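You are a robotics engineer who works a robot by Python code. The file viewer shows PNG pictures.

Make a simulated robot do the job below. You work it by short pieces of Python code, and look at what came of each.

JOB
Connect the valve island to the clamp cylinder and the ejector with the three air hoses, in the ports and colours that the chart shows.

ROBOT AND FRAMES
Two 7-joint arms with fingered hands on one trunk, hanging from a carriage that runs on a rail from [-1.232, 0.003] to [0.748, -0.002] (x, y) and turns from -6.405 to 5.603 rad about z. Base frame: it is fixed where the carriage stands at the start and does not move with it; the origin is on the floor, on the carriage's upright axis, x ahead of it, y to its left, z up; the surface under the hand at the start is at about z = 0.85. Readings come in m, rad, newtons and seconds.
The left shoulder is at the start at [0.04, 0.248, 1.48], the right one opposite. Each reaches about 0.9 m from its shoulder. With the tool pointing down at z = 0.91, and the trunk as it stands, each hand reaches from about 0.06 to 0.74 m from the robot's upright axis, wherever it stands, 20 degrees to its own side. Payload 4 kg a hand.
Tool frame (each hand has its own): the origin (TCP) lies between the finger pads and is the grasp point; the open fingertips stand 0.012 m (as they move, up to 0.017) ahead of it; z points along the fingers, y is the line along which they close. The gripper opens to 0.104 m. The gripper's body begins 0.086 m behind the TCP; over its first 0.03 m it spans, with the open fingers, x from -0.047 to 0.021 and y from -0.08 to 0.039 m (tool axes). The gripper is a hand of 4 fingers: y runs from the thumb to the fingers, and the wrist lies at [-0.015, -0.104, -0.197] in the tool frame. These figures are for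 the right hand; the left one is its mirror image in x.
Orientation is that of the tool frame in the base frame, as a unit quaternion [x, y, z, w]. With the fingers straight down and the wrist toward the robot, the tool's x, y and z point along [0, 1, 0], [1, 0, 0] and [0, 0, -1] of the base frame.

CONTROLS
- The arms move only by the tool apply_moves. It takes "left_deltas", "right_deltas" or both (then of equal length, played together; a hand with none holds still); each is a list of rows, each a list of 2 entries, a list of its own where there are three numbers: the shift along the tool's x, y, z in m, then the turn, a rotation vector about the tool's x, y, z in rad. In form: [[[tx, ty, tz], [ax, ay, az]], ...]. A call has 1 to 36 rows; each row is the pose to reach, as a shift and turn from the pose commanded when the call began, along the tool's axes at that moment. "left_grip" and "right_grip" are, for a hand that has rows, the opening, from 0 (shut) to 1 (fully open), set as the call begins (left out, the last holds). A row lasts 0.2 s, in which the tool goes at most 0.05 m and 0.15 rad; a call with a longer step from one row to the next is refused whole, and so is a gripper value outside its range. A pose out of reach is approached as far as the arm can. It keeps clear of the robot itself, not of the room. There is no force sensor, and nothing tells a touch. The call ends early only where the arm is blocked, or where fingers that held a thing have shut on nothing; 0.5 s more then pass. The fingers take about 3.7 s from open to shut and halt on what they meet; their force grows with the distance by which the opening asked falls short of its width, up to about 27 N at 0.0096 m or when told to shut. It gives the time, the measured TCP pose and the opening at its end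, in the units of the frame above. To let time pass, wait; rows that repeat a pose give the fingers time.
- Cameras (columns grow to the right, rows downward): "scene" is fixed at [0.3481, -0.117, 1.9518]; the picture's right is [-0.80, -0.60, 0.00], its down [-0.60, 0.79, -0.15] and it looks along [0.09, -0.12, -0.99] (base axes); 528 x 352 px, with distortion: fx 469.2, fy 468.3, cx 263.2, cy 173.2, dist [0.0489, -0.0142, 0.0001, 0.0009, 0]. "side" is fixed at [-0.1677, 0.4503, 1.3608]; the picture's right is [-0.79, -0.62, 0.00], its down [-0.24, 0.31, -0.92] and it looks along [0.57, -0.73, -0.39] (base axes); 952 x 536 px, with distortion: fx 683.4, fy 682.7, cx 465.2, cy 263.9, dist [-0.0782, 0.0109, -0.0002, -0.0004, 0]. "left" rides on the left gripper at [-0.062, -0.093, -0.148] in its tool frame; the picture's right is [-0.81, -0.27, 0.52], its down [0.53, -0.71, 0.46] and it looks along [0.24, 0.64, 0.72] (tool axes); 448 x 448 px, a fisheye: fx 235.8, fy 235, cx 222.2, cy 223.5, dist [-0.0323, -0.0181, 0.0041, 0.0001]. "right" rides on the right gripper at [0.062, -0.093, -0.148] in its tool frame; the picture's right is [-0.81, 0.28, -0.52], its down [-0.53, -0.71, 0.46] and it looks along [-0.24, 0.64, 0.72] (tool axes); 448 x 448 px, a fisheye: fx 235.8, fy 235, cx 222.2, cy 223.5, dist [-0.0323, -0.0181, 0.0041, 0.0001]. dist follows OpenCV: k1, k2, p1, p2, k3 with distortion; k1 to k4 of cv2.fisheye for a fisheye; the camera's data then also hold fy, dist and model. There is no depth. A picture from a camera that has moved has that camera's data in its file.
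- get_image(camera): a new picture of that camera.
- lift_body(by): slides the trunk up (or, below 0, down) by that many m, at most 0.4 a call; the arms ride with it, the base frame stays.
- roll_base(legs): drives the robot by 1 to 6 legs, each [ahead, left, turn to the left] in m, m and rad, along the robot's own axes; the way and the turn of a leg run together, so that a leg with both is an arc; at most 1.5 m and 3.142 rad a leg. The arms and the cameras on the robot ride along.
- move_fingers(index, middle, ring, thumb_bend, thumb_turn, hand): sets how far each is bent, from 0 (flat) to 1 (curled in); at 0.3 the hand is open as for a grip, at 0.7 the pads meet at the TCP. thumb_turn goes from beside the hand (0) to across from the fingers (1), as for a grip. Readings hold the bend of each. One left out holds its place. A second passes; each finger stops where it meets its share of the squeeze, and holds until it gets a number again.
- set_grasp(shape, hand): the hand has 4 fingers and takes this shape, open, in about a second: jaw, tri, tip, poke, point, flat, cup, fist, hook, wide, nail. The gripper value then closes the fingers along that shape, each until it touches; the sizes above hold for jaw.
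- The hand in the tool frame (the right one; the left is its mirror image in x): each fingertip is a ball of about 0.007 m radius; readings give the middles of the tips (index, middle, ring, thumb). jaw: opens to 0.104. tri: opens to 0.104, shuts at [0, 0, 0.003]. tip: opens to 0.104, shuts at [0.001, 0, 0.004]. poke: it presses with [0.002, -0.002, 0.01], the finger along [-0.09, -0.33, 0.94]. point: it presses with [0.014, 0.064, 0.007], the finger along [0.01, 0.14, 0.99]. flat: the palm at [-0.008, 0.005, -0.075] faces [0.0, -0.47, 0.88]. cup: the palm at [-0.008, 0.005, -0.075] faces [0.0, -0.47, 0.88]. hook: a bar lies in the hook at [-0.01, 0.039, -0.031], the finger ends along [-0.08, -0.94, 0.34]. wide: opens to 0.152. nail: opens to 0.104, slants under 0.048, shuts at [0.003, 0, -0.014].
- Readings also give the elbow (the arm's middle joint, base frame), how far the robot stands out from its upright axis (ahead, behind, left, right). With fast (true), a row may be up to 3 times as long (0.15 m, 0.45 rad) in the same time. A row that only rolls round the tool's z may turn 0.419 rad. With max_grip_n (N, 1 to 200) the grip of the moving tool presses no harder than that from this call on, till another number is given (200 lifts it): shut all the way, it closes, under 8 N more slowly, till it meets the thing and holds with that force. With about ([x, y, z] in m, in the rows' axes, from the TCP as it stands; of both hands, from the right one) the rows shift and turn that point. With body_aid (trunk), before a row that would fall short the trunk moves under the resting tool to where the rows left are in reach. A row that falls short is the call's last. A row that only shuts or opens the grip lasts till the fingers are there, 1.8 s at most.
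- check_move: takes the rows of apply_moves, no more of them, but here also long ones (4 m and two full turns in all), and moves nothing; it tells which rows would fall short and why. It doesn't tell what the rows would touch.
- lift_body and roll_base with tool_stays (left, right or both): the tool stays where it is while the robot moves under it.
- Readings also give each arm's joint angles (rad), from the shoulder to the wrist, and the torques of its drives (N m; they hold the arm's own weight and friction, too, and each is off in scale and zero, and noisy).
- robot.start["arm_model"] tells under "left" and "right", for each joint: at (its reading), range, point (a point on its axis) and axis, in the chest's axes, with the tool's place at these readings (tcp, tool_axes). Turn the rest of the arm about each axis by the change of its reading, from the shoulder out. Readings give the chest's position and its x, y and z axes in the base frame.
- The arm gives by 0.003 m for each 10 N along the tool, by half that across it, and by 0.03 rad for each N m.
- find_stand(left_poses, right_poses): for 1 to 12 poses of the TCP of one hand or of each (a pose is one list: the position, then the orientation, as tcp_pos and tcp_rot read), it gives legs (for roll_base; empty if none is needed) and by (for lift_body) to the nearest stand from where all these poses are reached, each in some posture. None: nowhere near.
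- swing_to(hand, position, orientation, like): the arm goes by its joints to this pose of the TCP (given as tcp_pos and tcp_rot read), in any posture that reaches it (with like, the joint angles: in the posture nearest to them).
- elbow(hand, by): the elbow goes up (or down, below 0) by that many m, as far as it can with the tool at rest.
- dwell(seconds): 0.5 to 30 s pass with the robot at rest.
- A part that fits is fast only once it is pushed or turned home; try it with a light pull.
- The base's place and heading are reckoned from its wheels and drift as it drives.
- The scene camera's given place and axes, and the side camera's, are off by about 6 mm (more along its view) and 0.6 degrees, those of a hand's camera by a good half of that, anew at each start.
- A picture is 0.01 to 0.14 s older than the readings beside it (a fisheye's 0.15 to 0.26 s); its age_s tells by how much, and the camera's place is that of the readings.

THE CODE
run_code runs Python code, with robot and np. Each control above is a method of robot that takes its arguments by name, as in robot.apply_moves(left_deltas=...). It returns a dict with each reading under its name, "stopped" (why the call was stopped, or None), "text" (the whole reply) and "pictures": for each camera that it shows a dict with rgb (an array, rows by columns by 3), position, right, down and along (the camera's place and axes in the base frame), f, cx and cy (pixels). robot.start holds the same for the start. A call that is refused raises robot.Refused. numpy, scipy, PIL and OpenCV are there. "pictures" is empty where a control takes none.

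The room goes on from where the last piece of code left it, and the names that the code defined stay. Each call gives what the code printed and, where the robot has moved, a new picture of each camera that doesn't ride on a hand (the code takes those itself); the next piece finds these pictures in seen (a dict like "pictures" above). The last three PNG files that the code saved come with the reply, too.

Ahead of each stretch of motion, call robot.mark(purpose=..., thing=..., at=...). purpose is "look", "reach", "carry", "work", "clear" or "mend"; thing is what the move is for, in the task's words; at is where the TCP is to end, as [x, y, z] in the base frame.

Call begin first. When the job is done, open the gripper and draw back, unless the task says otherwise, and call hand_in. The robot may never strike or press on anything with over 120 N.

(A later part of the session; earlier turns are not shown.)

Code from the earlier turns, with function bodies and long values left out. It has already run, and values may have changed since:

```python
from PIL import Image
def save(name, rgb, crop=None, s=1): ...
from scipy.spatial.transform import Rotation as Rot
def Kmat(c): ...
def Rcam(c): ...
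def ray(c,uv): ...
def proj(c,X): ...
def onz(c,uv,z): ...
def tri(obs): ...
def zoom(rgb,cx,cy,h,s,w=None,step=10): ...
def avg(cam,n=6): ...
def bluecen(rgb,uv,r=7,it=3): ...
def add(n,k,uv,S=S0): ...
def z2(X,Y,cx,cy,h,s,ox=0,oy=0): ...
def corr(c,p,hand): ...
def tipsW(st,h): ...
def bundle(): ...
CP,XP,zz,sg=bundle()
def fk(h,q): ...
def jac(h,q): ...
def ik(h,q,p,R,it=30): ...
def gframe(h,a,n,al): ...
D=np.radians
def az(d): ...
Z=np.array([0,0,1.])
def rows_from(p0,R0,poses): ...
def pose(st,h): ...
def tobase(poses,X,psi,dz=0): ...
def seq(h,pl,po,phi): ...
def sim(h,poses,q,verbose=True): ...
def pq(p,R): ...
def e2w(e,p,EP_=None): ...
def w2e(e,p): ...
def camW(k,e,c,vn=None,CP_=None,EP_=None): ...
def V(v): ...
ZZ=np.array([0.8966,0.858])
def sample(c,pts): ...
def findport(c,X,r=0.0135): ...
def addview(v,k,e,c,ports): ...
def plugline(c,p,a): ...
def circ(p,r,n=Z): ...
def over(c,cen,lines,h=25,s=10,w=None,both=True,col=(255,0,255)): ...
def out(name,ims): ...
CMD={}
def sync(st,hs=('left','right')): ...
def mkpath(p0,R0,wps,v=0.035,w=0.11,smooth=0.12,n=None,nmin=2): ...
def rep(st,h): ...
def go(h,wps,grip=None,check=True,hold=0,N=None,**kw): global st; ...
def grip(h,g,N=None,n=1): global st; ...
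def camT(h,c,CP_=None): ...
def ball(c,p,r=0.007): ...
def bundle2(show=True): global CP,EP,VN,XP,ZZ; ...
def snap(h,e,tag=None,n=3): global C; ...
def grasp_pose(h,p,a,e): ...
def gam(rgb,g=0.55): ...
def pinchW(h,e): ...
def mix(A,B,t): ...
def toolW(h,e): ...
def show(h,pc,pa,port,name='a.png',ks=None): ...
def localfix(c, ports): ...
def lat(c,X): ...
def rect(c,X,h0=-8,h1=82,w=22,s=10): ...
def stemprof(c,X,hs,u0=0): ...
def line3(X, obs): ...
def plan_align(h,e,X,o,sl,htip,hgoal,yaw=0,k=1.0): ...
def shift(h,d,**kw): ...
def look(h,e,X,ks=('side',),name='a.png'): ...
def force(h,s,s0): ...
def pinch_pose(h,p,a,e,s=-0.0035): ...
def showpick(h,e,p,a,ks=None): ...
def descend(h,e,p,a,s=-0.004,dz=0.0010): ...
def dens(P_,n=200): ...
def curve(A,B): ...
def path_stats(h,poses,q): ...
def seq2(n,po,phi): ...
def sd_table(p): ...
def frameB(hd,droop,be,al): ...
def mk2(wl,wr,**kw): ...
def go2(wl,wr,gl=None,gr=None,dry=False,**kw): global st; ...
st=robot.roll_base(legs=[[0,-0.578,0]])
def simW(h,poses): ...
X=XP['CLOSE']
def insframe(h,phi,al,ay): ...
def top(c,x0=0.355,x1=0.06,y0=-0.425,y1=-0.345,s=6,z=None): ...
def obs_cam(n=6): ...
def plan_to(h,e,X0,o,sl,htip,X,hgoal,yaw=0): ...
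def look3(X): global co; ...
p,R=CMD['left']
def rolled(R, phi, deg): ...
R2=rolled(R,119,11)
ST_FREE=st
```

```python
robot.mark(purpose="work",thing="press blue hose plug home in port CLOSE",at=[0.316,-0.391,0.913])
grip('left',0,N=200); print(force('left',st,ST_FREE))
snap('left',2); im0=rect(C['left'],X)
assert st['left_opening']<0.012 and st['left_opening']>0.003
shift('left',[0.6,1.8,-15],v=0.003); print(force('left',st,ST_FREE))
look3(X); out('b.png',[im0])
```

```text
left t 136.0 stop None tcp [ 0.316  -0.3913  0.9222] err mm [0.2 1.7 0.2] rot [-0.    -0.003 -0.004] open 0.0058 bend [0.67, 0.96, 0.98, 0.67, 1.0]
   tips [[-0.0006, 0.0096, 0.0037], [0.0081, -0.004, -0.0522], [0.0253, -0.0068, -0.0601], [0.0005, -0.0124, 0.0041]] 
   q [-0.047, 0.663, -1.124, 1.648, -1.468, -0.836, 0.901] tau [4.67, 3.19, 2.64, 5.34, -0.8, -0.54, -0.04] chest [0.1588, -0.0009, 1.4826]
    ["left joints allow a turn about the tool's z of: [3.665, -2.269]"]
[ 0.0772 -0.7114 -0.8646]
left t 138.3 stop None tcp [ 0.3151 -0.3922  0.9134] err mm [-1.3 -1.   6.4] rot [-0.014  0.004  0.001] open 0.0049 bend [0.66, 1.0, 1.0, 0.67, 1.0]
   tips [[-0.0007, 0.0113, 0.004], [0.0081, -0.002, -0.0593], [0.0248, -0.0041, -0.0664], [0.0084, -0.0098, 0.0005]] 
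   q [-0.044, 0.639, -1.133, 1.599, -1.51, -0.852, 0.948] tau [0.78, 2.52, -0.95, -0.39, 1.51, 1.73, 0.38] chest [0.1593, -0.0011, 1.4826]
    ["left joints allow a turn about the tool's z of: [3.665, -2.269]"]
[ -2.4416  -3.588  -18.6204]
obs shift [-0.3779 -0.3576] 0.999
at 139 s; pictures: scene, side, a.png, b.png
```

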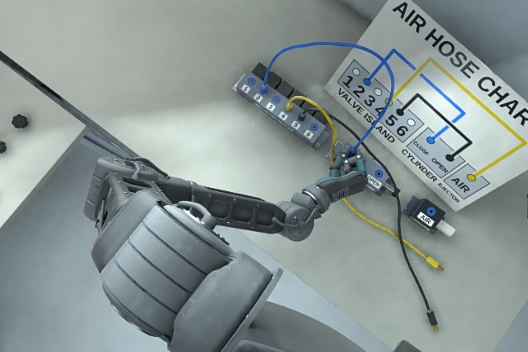

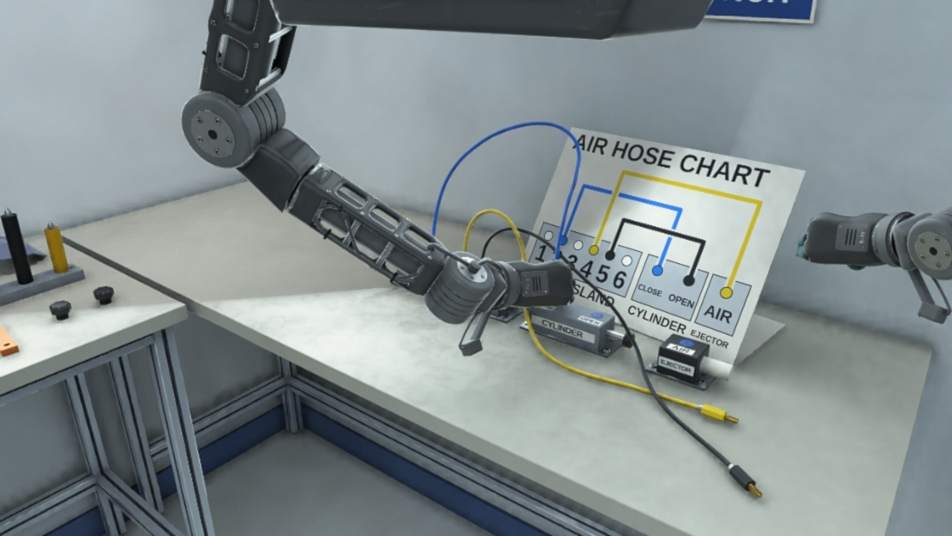

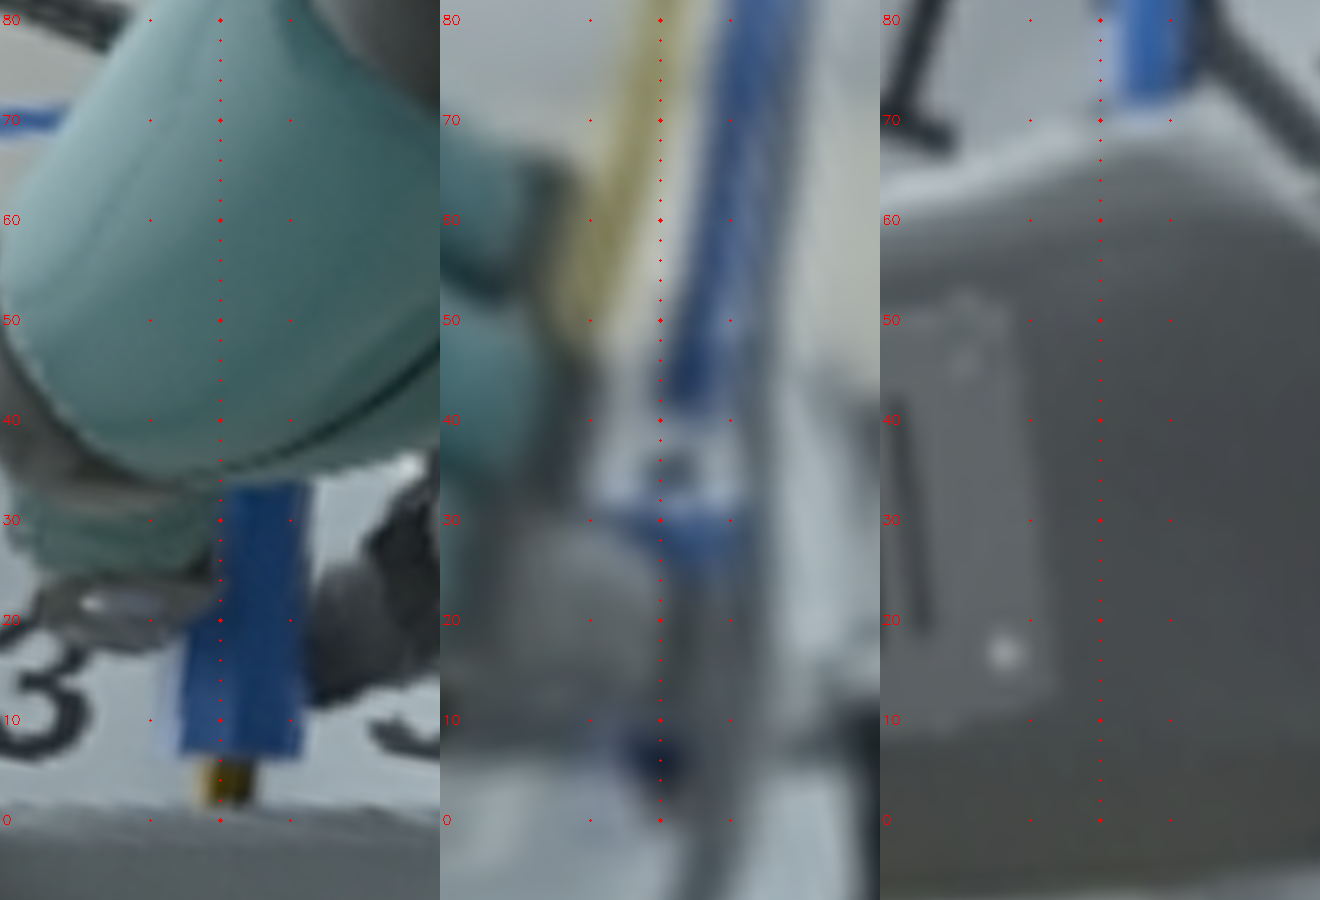

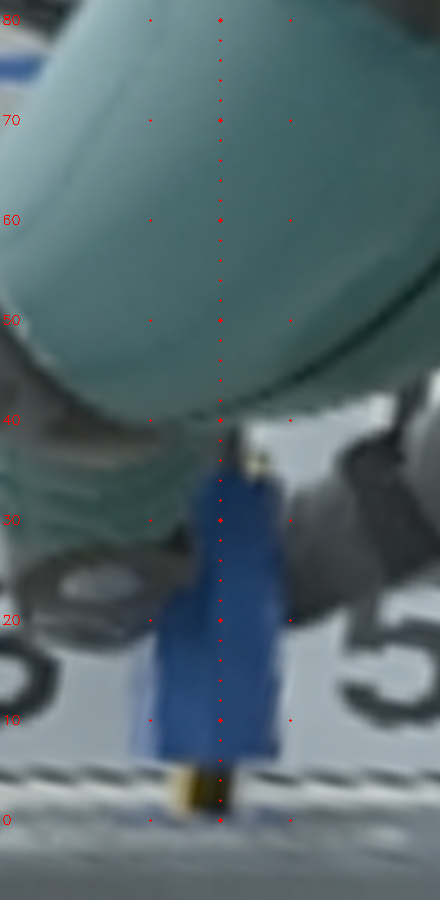

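```python
shift('left',[3.6,4.2,-2.5],v=0.0013,hold=1); print(force('left',st,ST_FREE))
look3(X)
```

```text
left t 140.9 stop None tcp [ 0.3158 -0.3908  0.9116] err mm [-4.2 -3.8  7.1] rot [-0.016  0.008  0.001] open 0.0051 bend [0.65, 1.0, 1.0, 0.67, 1.0]
   tips [[-0.0013, 0.0114, 0.005], [0.0081, -0.002, -0.0593], [0.0248, -0.0041, -0.0664], [0.0071, -0.0092, 0.0008]] 
   q [-0.045, 0.644, -1.138, 1.595, -1.524, -0.855, 0.967] tau [-2.63, 5.96, -1.26, -1.94, 2.01, 1.2, 0.24] chest [0.1591, -0.0014, 1.4815]
    ["left joints allow a turn about the tool's z of: [3.665, -2.094]"]
[  2.8756   2.152  -17.6108]
obs shift [-0.1007 -1.2365] 0.998
at 141 s; pictures: scene, side, a.png
```

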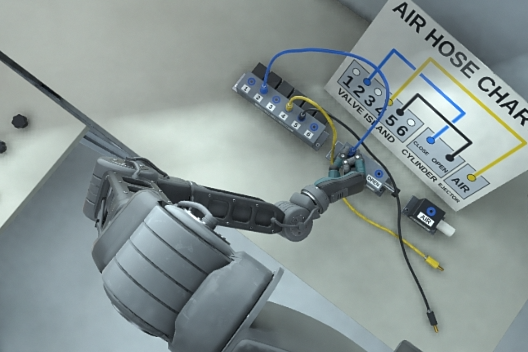

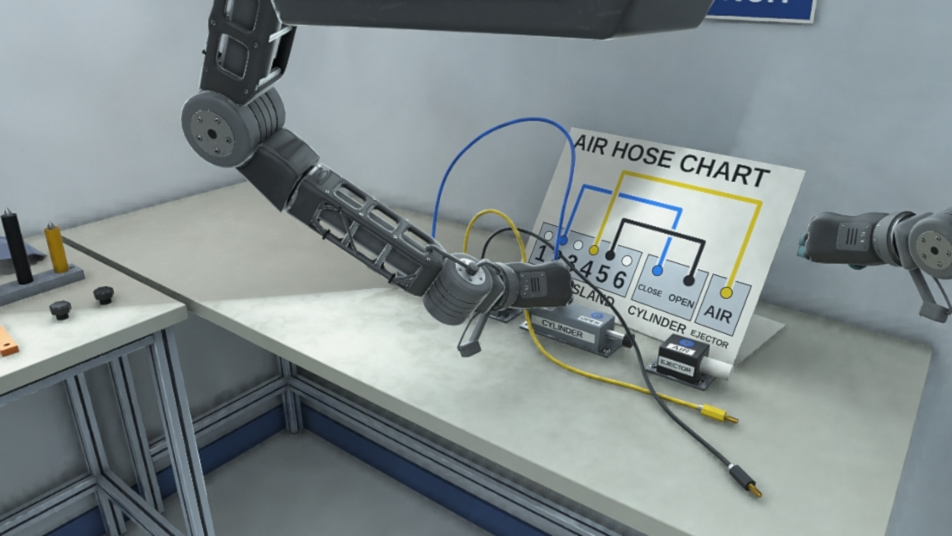

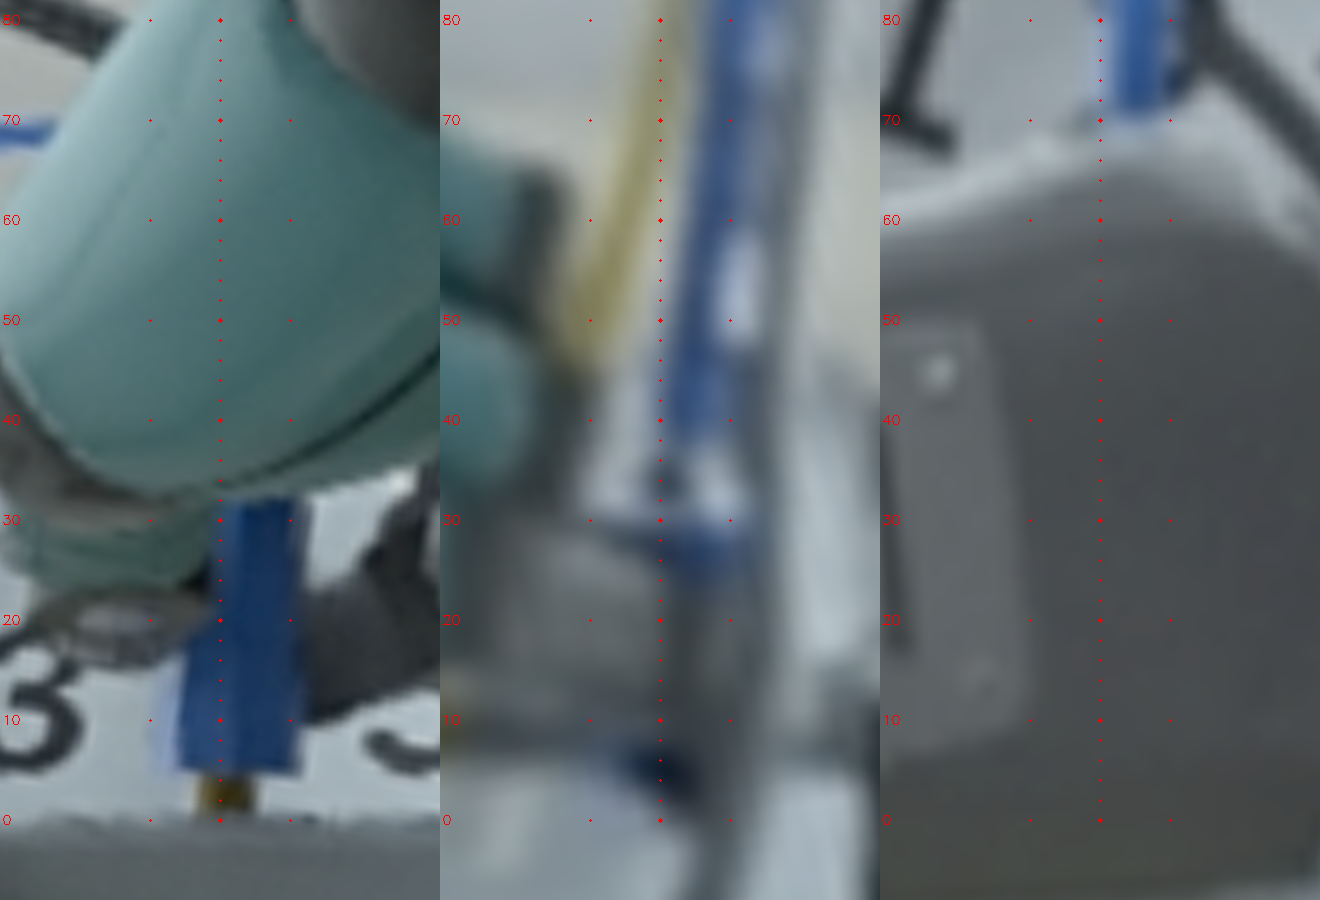

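```python
shift('left',[1.6,1.0,-5.5],v=0.0015,hold=1); print(force('left',st,ST_FREE))
look3(X)
```

```text
left t 142.5 stop None tcp [ 0.3171 -0.3888  0.9082] err mm [-4.5 -2.8  9.2] rot [-0.02   0.009 -0.001] open 0.0051 bend [0.64, 1.0, 1.0, 0.67, 1.0]
   tips [[-0.0002, 0.0131, 0.0049], [0.0081, -0.002, -0.0593], [0.0248, -0.0041, -0.0664], [0.0084, -0.0076, 0.0013]] 
   q [-0.042, 0.639, -1.143, 1.574, -1.539, -0.857, 0.99] tau [-2.97, 7.09, -0.94, -3.2, 2.34, 1.15, 0.3] chest [0.1589, -0.0015, 1.4816]
    ["left joints allow a turn about the tool's z of: [3.665, -2.094]"]
[  4.4843   1.5741 -19.6103]
obs shift [ 0.0838 -1.3307] 0.998
at 143 s; pictures: scene, side, a.png
```

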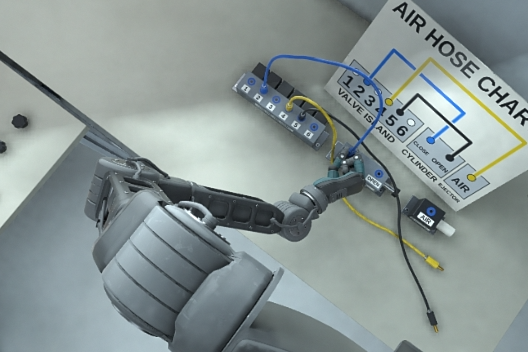

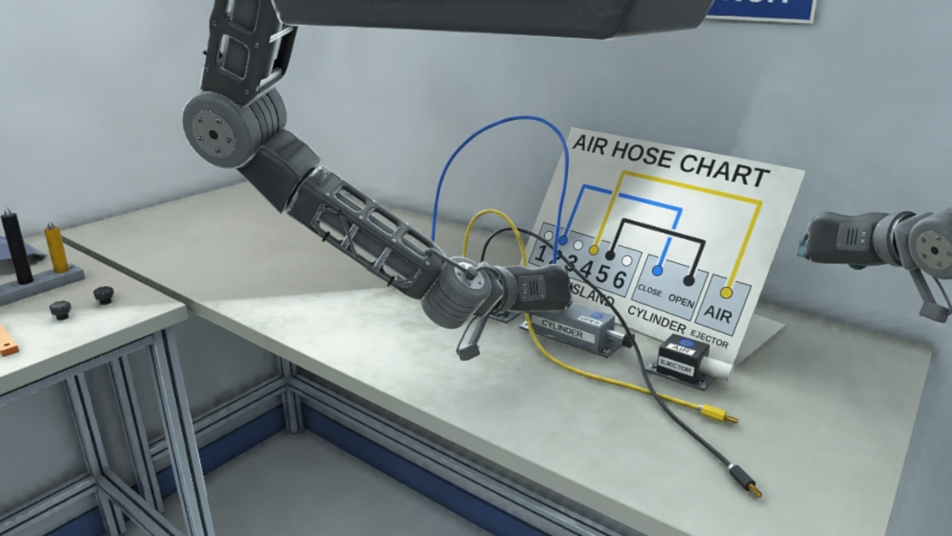

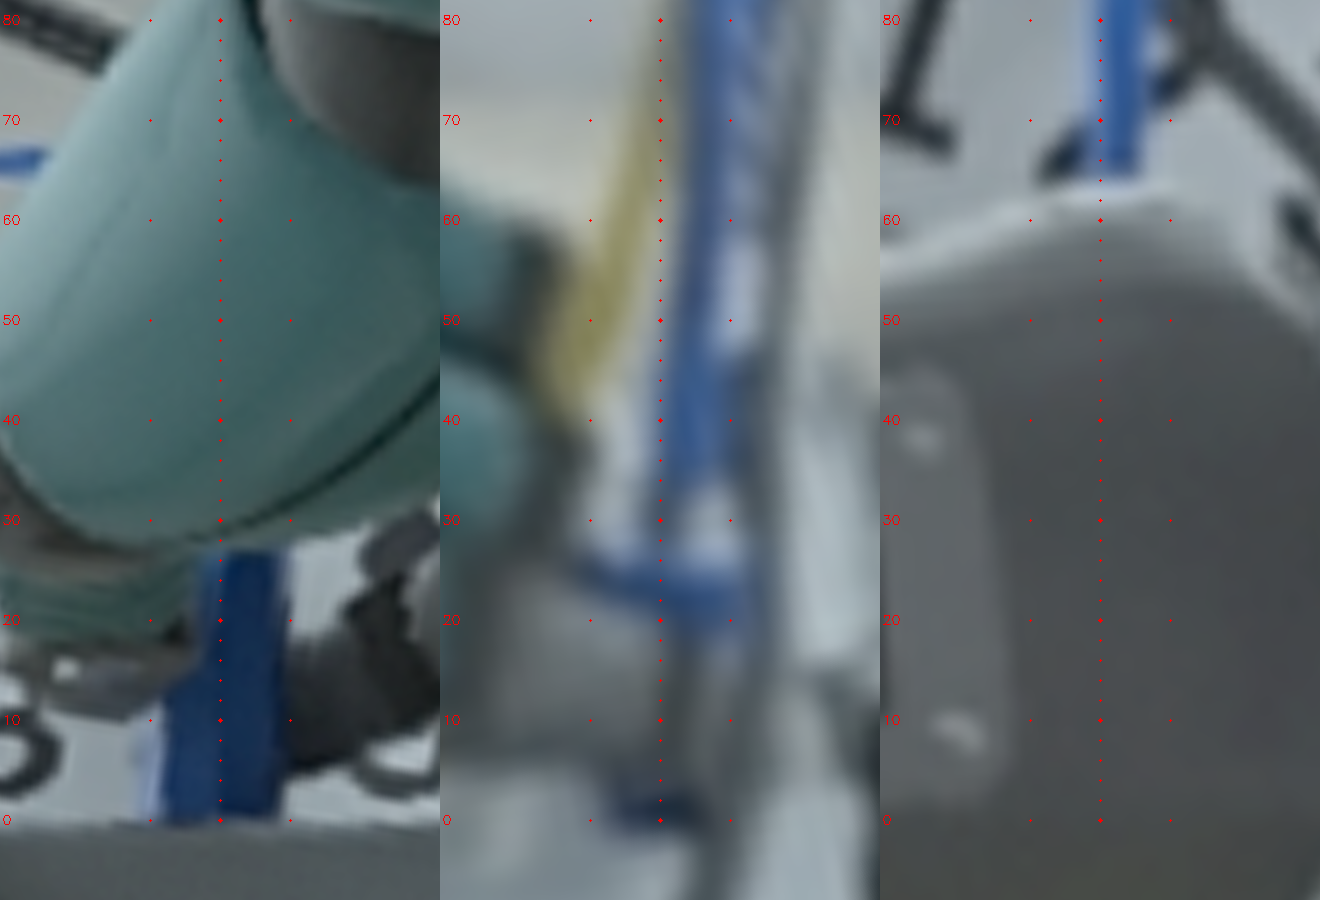

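```python
print(C['left']['position'])
robot.mark(purpose="work",thing="light pull on blue hose plug in port CLOSE",at=[0.316,-0.391,0.913])
shift('left',[-4.5,-4.8,13],v=0.005); print(force('left',st,ST_FREE))
look3(X)
s=avg('side',8); sC=avg('scene',8)
pts=[(435,263),(433,321)]; pts2=[(718,414),(744,482)]
Image.fromarray(np.vstack([np.hstack([zoom(sC['rgb'],x,y,20,12) for x,y in pts]),np.hstack([zoom(s['rgb'],x,y,30,8) for x,y in pts2])])).save('b.png')
```

```text
[ 0.3174 -0.2051  0.8944]
left t 144.6 stop None tcp [ 0.3166 -0.3903  0.9118] err mm [-0.5  0.5 -0.2] rot [ 0.001  0.003 -0.001] open 0.005 bend [0.65, 1.0, 1.0, 0.67, 1.0]
   tips [[-0.0022, 0.0119, 0.0047], [0.0081, -0.002, -0.0593], [0.0248, -0.0041, -0.0664], [0.0061, -0.009, 0.0021]] 
   q [-0.047, 0.649, -1.129, 1.607, -1.496, -0.838, 0.941] tau [5.93, 2.66, 4.04, 6.95, -1.35, -1.53, -0.26] chest [0.158, 0.0002, 1.4809]
    ["left joints allow a turn about the tool's z of: [3.665, -2.269]"]
[1.8879 0.4835 5.2015]
obs shift [-0.244  -0.1759] 0.999
at 145 s; pictures: scene, side, a.png, b.png
```

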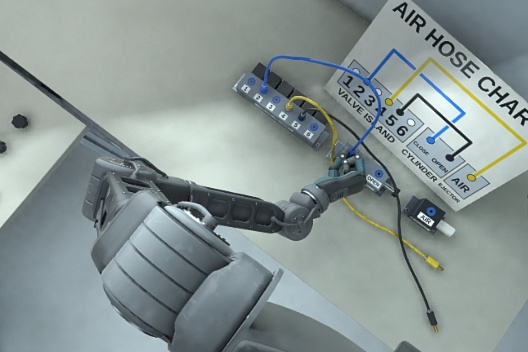

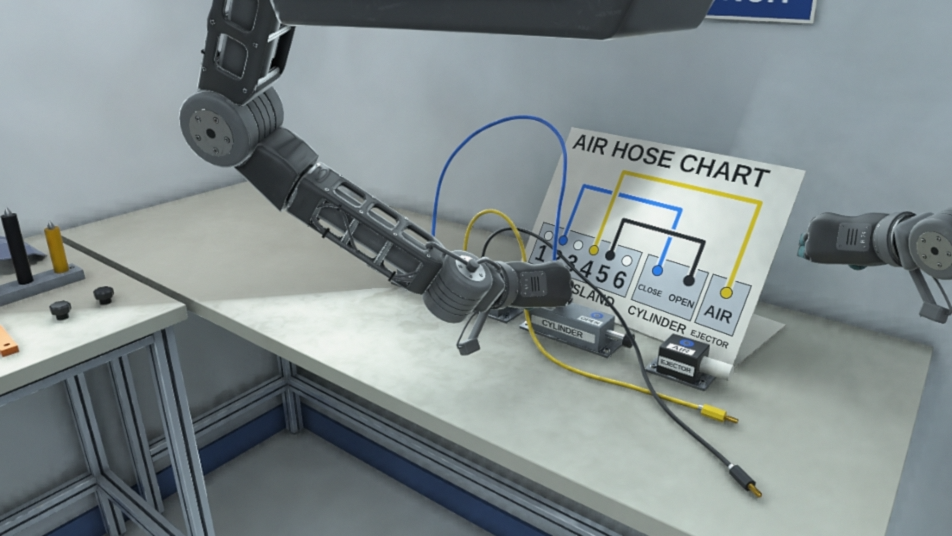

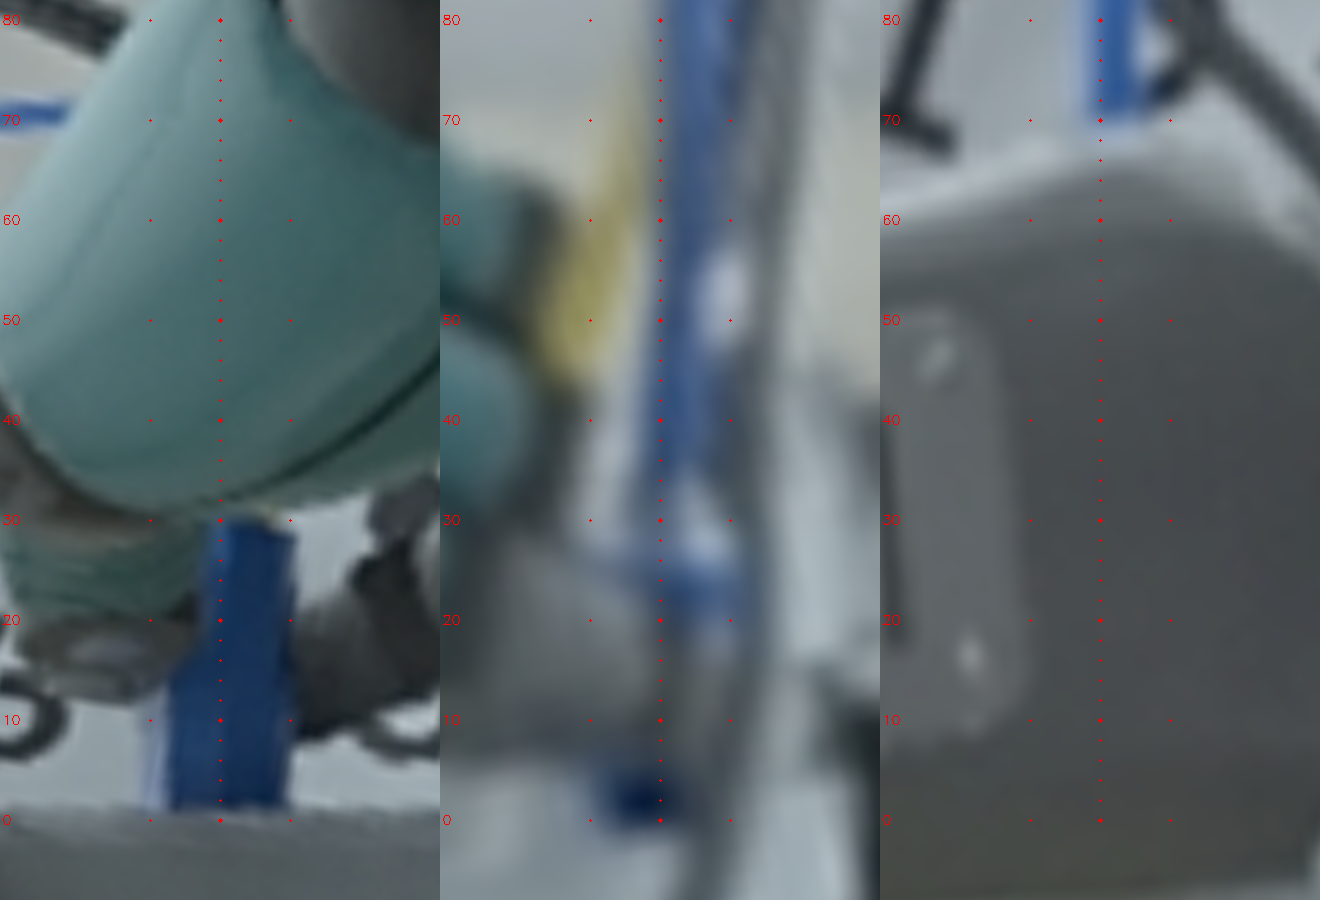

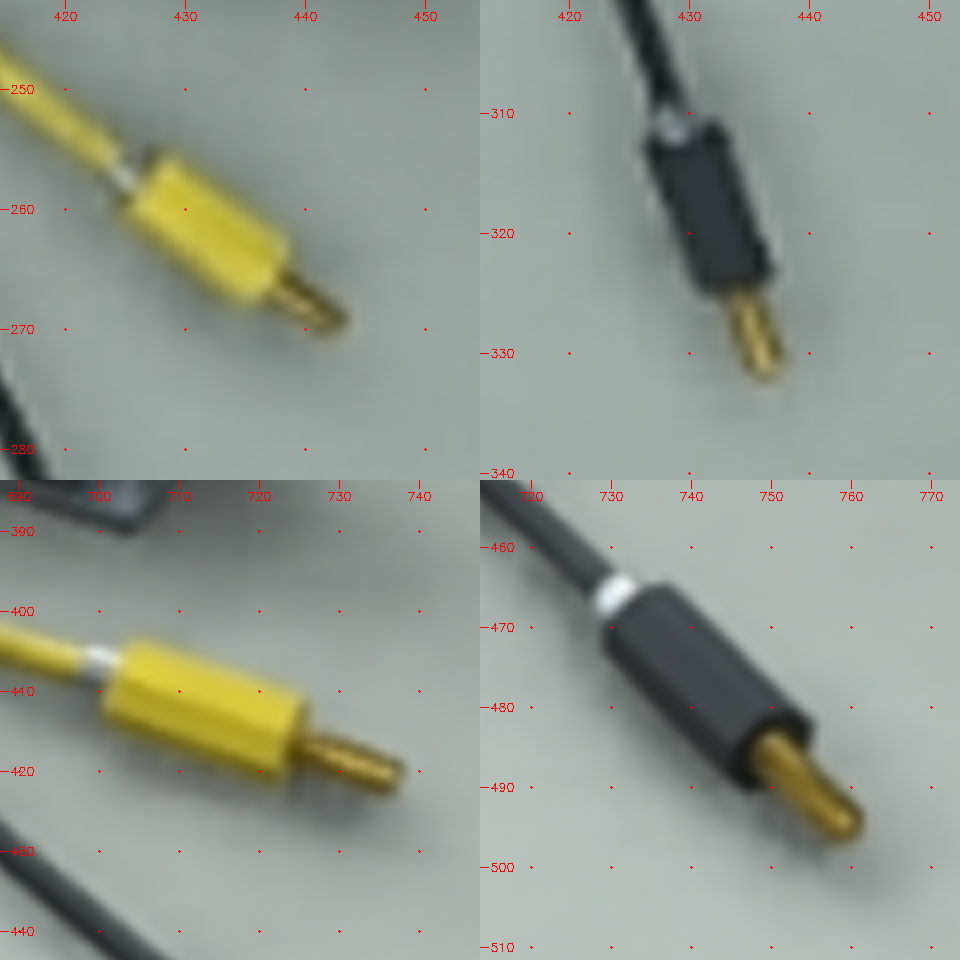

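```python
pk=onz(C['scene'],z2(710,210,433,321,20,12,480,0),ZZ[1])*0.5+0.5*onz(C['side'],z2(708,688,744,482,30,8,480,480),ZZ[1])
tk=onz(C['scene'],z2(771,381,433,321,20,12,480,0),ZZ[1])*0.5+0.5*onz(C['side'],z2(852,828,744,482,30,8,480,480),ZZ[1])
a=(tk-pk)/np.linalg.norm(tk-pk); print(pk,XP['pK3'],np.degrees(np.arctan2(a[1],a[0])))
pg,Rg=pinch_pose('left',pk,a,2,s=-0.005); p0,R0=CMD['left']
wp1=[(p0+0.04*az(119)+0.02*Z,R0)]
wp2=[(np.array([0.17,-0.26,0.97]),mix(R0,Rg,0.5)),(pg+0.045*Z-0.012*a,Rg),(pg+0.021*Z-0.004*a,Rg)]
Ri=rolled(gframe('left',-Z,-az(125),D(25)),0,10)
simW('left',wp1+wp2+[(pg,Rg),(XP['OPEN']+0.1*Z,Ri),(XP['OPEN'],Ri)])
robot.mark(purpose="clear",thing="blue hose plug in port CLOSE",at=[float(x) for x in wp1[0][0]])
grip('left',0.21)
robot.mark(purpose="reach",thing="black air hose, cylinder end",at=[float(x) for x in pg])
go('left',wp1+wp2)
snap('left',2)
showpick('left',2,pk,a,[('left',40,6),('side',30,8)])
out('b.png',[rect(C['side'],XP[n],h1=50,s=12,w=15) for n in('2','4','5','CLOSE')])
```

```text
[-0.0452 -0.2053  0.8571] [-0.0445 -0.2049  0.8569] 144.88823663908664
   [-0.11  0.66 -1.14  1.72 -1.48 -0.89  0.84] 0.0 0.11 elb [0.02 0.43 1.21]
   [-0.2   0.57 -1.1   2.1  -0.63 -0.9   0.56] 0.0 0.15 elb [-0.    0.4   1.19]
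   [-0.03  0.14 -1.13  1.57  0.06 -0.65  0.67] 0.0 0.12 elb [0.04 0.27 1.15]
   [-0.03  0.11 -1.14  1.47  0.04 -0.58  0.68] 0.0 0.1 elb [0.04 0.26 1.15]
   [-0.02  0.08 -1.14  1.38  0.03 -0.52  0.69] 0.0 0.09 elb [0.05 0.25 1.15]
   [-0.02  0.52 -1.17  1.82 -1.26 -1.02  0.55] 0.0 0.15 elb [0.05 0.39 1.18]
   [ 0.03  0.39 -1.22  1.42 -1.44 -1.    0.87] 0.0 0.15 elb [0.06 0.35 1.17]
left t 145.9 stop None tcp [ 0.3179 -0.39    0.9125] err mm [0.8 0.8 0.5] rot [ 0.001 -0.002 -0.001] open 0.0231 bend [0.6, 0.94, 0.95, 0.61, 1.0]
   tips [[0.0003, 0.0189, 0.0037], [0.0091, -0.0041, -0.0494], [0.0248, -0.0066, -0.0561], [-0.001, -0.0185, 0.0029]] 
   q [-0.049, 0.651, -1.127, 1.613, -1.492, -0.84, 0.934] tau [4.66, 2.6, 2.66, 5.01, -0.64, -0.56, -0.03] chest [0.1583, 0.0003, 1.481]
    ["left joints allow a turn about the tool's z of: [3.665, -2.269]"]
left t 150.2 stop None tcp [-0.0372 -0.2125  0.8819] err mm [-0.2  0.  -0.3] rot [-0.002 -0.001  0.005] open 0.0231 bend [0.6, 0.93, 0.95, 0.61, 1.0]
   tips [[-0.0002, 0.0174, 0.0044], [0.008, -0.0033, -0.0466], [0.025, -0.0072, -0.0554], [-0.001, -0.0185, 0.0029]] 
   q [-0.04, 0.099, -1.124, 1.463, 0.03, -0.574, 0.667] tau [3.8, -6.32, 0.4, 7.17, -0.14, 0.78, 0.02] chest [0.1583, 0.0003, 1.4809]
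    ["left joints allow a turn about the tool's z of: [2.094, -0.524]"]
tips s,lat,z [[ -8.7549  17.9953  20.977 ]
 [ -8.5005 -17.9058  22.6357]]
at 150 s; pictures: scene, side, a.png, b.png
```

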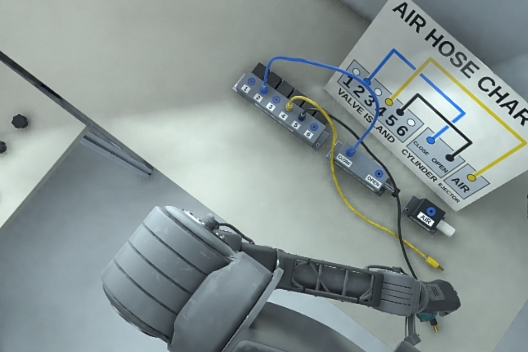

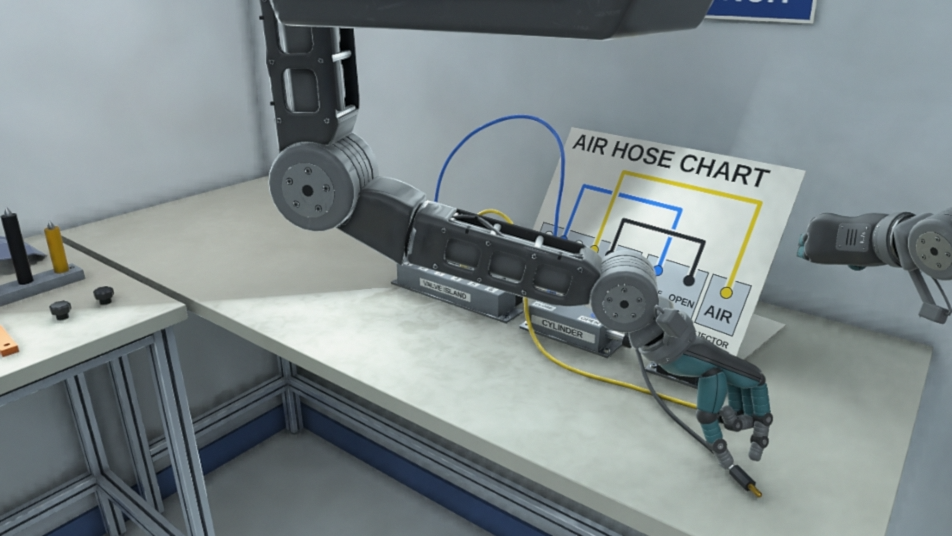

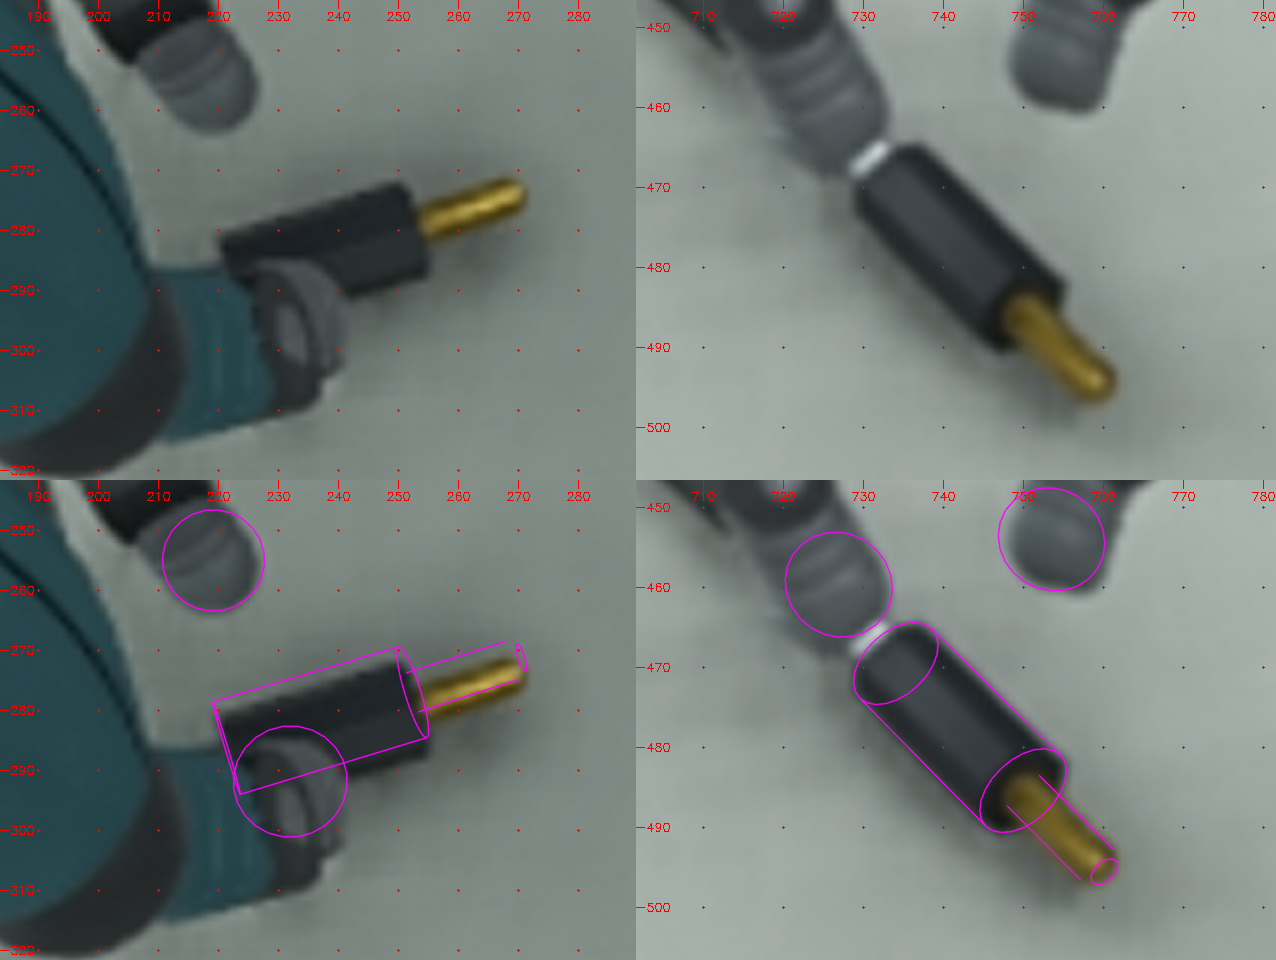

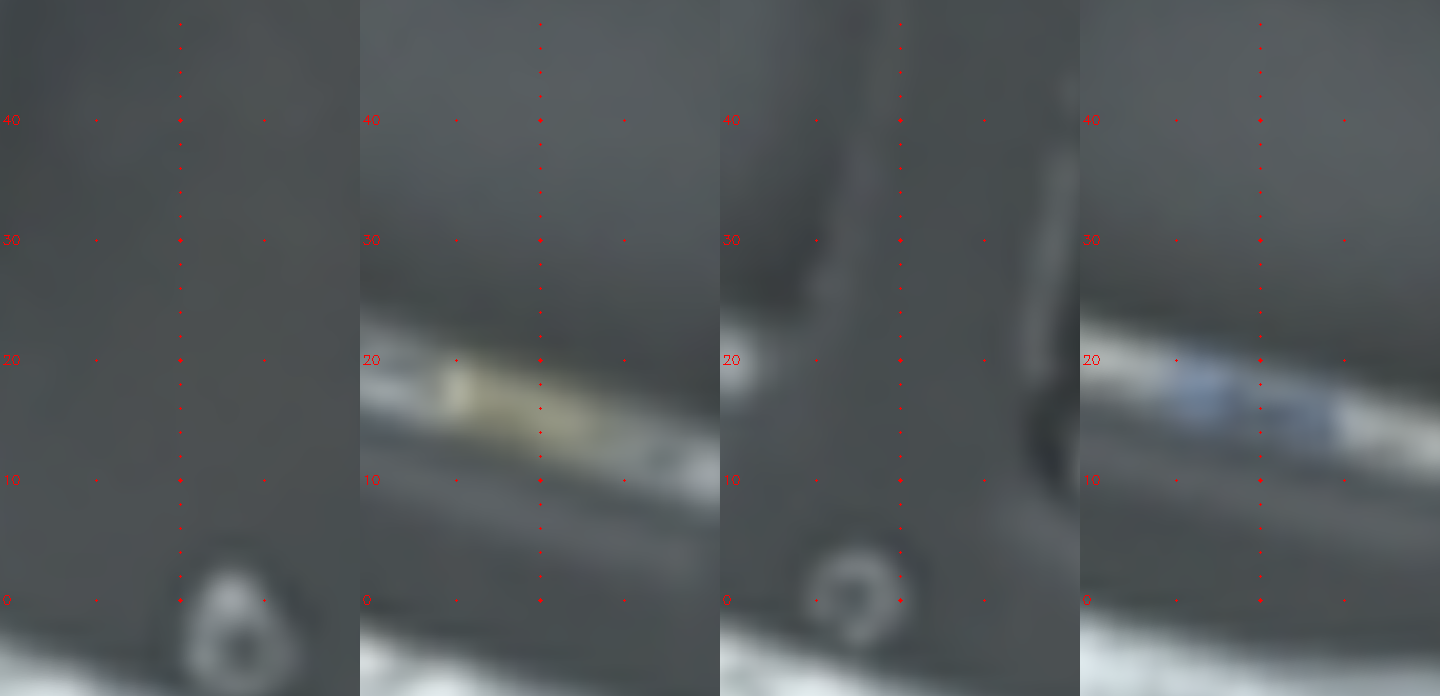

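```python
descend('left',2,pk-0.0008*np.cross(Z,a),a,s=-0.005,dz=0.0020)
showpick('left',2,pk,a,[('left',40,6),('side',30,8)])
```

```text
d [ -2.4817   2.7776 -19.8064]
left t 151.5 stop None tcp [-0.0397 -0.2083  0.8624] err mm [-0.2  1.4 -0. ] rot [-0.001  0.001  0.005] open 0.023 bend [0.6, 0.93, 0.95, 0.61, 1.0]
   tips [[-0.0002, 0.0174, 0.0044], [0.008, -0.0033, -0.0466], [0.025, -0.0072, -0.0554], [-0.001, -0.0185, 0.0029]] 
   q [-0.042, 0.077, -1.122, 1.384, 0.019, -0.515, 0.665] tau [4.34, -6.27, -0.14, 5.44, -0.03, 0.41, -0.17] chest [0.1584, 0.0003, 1.4809]
    ["left joints allow a turn about the tool's z of: [1.92, -0.349]"]
left t 153.0 stop None tcp [-0.0395 -0.208   0.8619] err mm [ 0.   1.7 -0.5] rot [-0.003 -0.003  0.003] open 0.0092 bend [0.68, 0.97, 0.99, 0.64, 1.0]
   tips [[-0.0001, 0.0092, 0.0039], [0.0082, -0.0023, -0.0531], [0.026, -0.0068, -0.0614], [-0.0007, -0.0142, 0.0018]] 
   q [-0.042, 0.077, -1.122, 1.384, 0.019, -0.517, 0.665] tau [4.23, -5.76, 0.1, 6.4, -0.2, 0.61, -0.13] chest [0.1583, 0.0003, 1.4809]
    ["left joints allow a turn about the tool's z of: [1.92, -0.349]"]
tips s,lat,z [[ -4.5371   7.434    1.3634]
 [ -4.8511 -15.9696   3.4852]]
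at 153 s; pictures: scene, side, a.png
```

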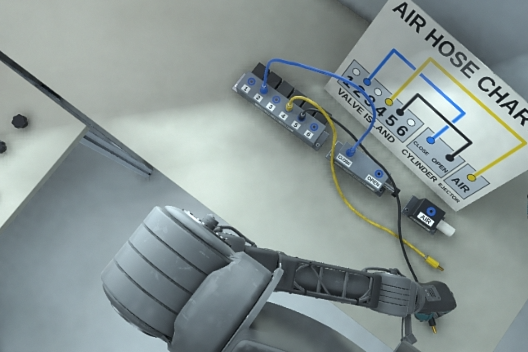

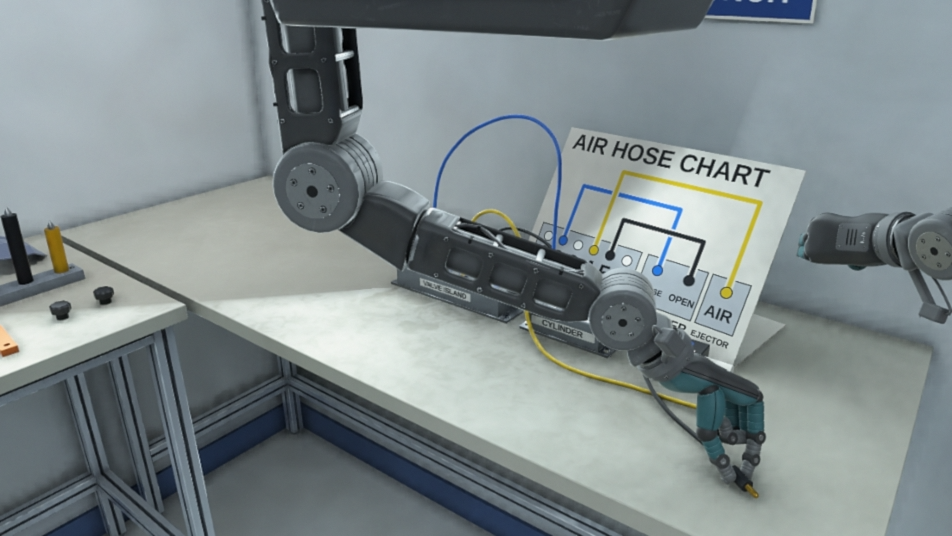

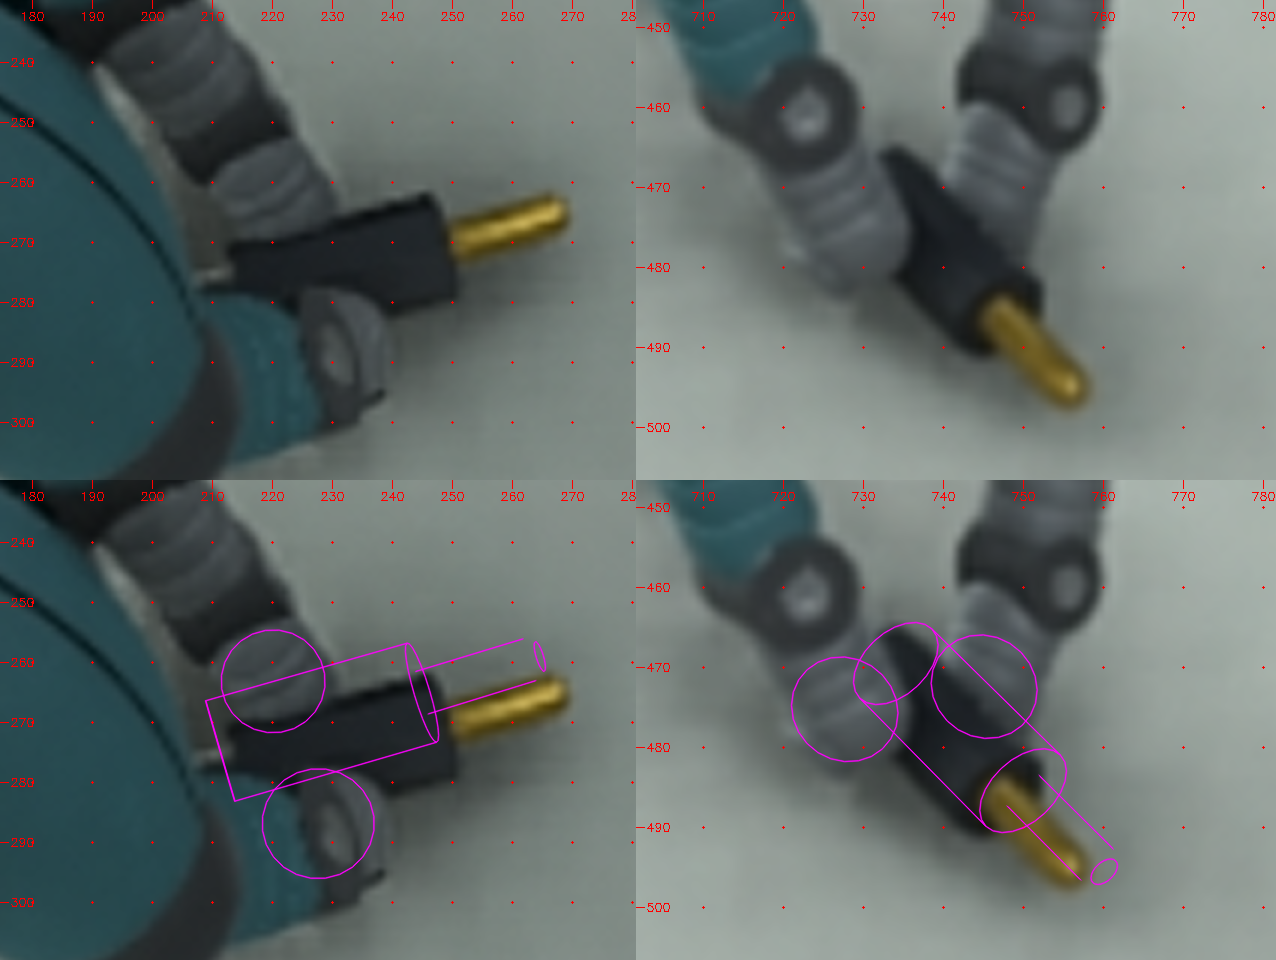

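```python
X=XP['OPEN']; pt=w2e(2,X)
robot.mark(purpose="carry",thing="black air hose to cylinder port OPEN",at=[0.236,-0.389,0.917])
Ri,a1=insframe('left',124,24,0.02); tT=np.array([0,-0.002,0.0045])+0.037*a1
p0,R0=CMD['left']
go('left',[(p0+[0.002,0,0.04],R0),(np.array([0.04,-0.235,1.01]),mix(R0,Ri,0.6)),(np.array([0.16,-0.315,1.025]),Ri),(pt+0.04*Z+0.015*az(124)-Ri@tT,Ri),(pt+0.016*Z-Ri@tT,Ri)],v=0.028,w=0.095)
snap('left',2); co=obs_cam()
save('b.png',np.hstack([C['left']['rgb'],C['right']['rgb']]),None,2)
if st['stopped'] is None:
    cl=localfix(C['left'],['OPEN','AIR'])
    for c_ in (cl,co,C['side']): print(stemprof(c_,X,range(16,32,2)).T[1])
    out('a.png',[rect(cl,X),rect(co,X),rect(C['side'],X)])
```

```text
left t 158.6 stop None tcp [ 0.234  -0.3888  0.9514] err mm [1.  1.7 1.1] rot [ 0.005 -0.002  0.005] open 0.0093 bend [0.67, 1.0, 1.0, 0.65, 1.0]
   tips [[-0.0008, 0.0103, 0.0043], [0.0079, -0.0023, -0.0591], [0.025, -0.0043, -0.0661], [-0.0008, -0.0138, 0.0027]] 
   q [0.173, 0.492, -1.386, 1.696, -1.049, -1.157, 0.452] tau [7.25, -0.08, 2.96, 6.22, -0.82, -0.21, -0.08] chest [0.1583, 0.0003, 1.4807]
    ["left joints allow a turn about the tool's z of: [3.142, -1.745]"]
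obs shift [-0.0409 -0.0397] 0.999
fix [ 1.42 -0.    0.84 -0.16  0.35  0.05] res px [ 0.01 -0.06  0.04  0.08]
[-2.9912 -2.823  -2.7829 -2.7378 -2.7122 -2.6216 -2.3736 -2.2524]
[-0.3903 -0.2461 -0.2425 -0.2114 -0.3143 -0.6121 -0.8913 -1.0244]
[-2.3826 -2.2537 -2.1587 -2.1767 -2.0992 -1.9902 -1.7495 -1.4935]
at 159 s; pictures: scene, side, b.png, a.png
```

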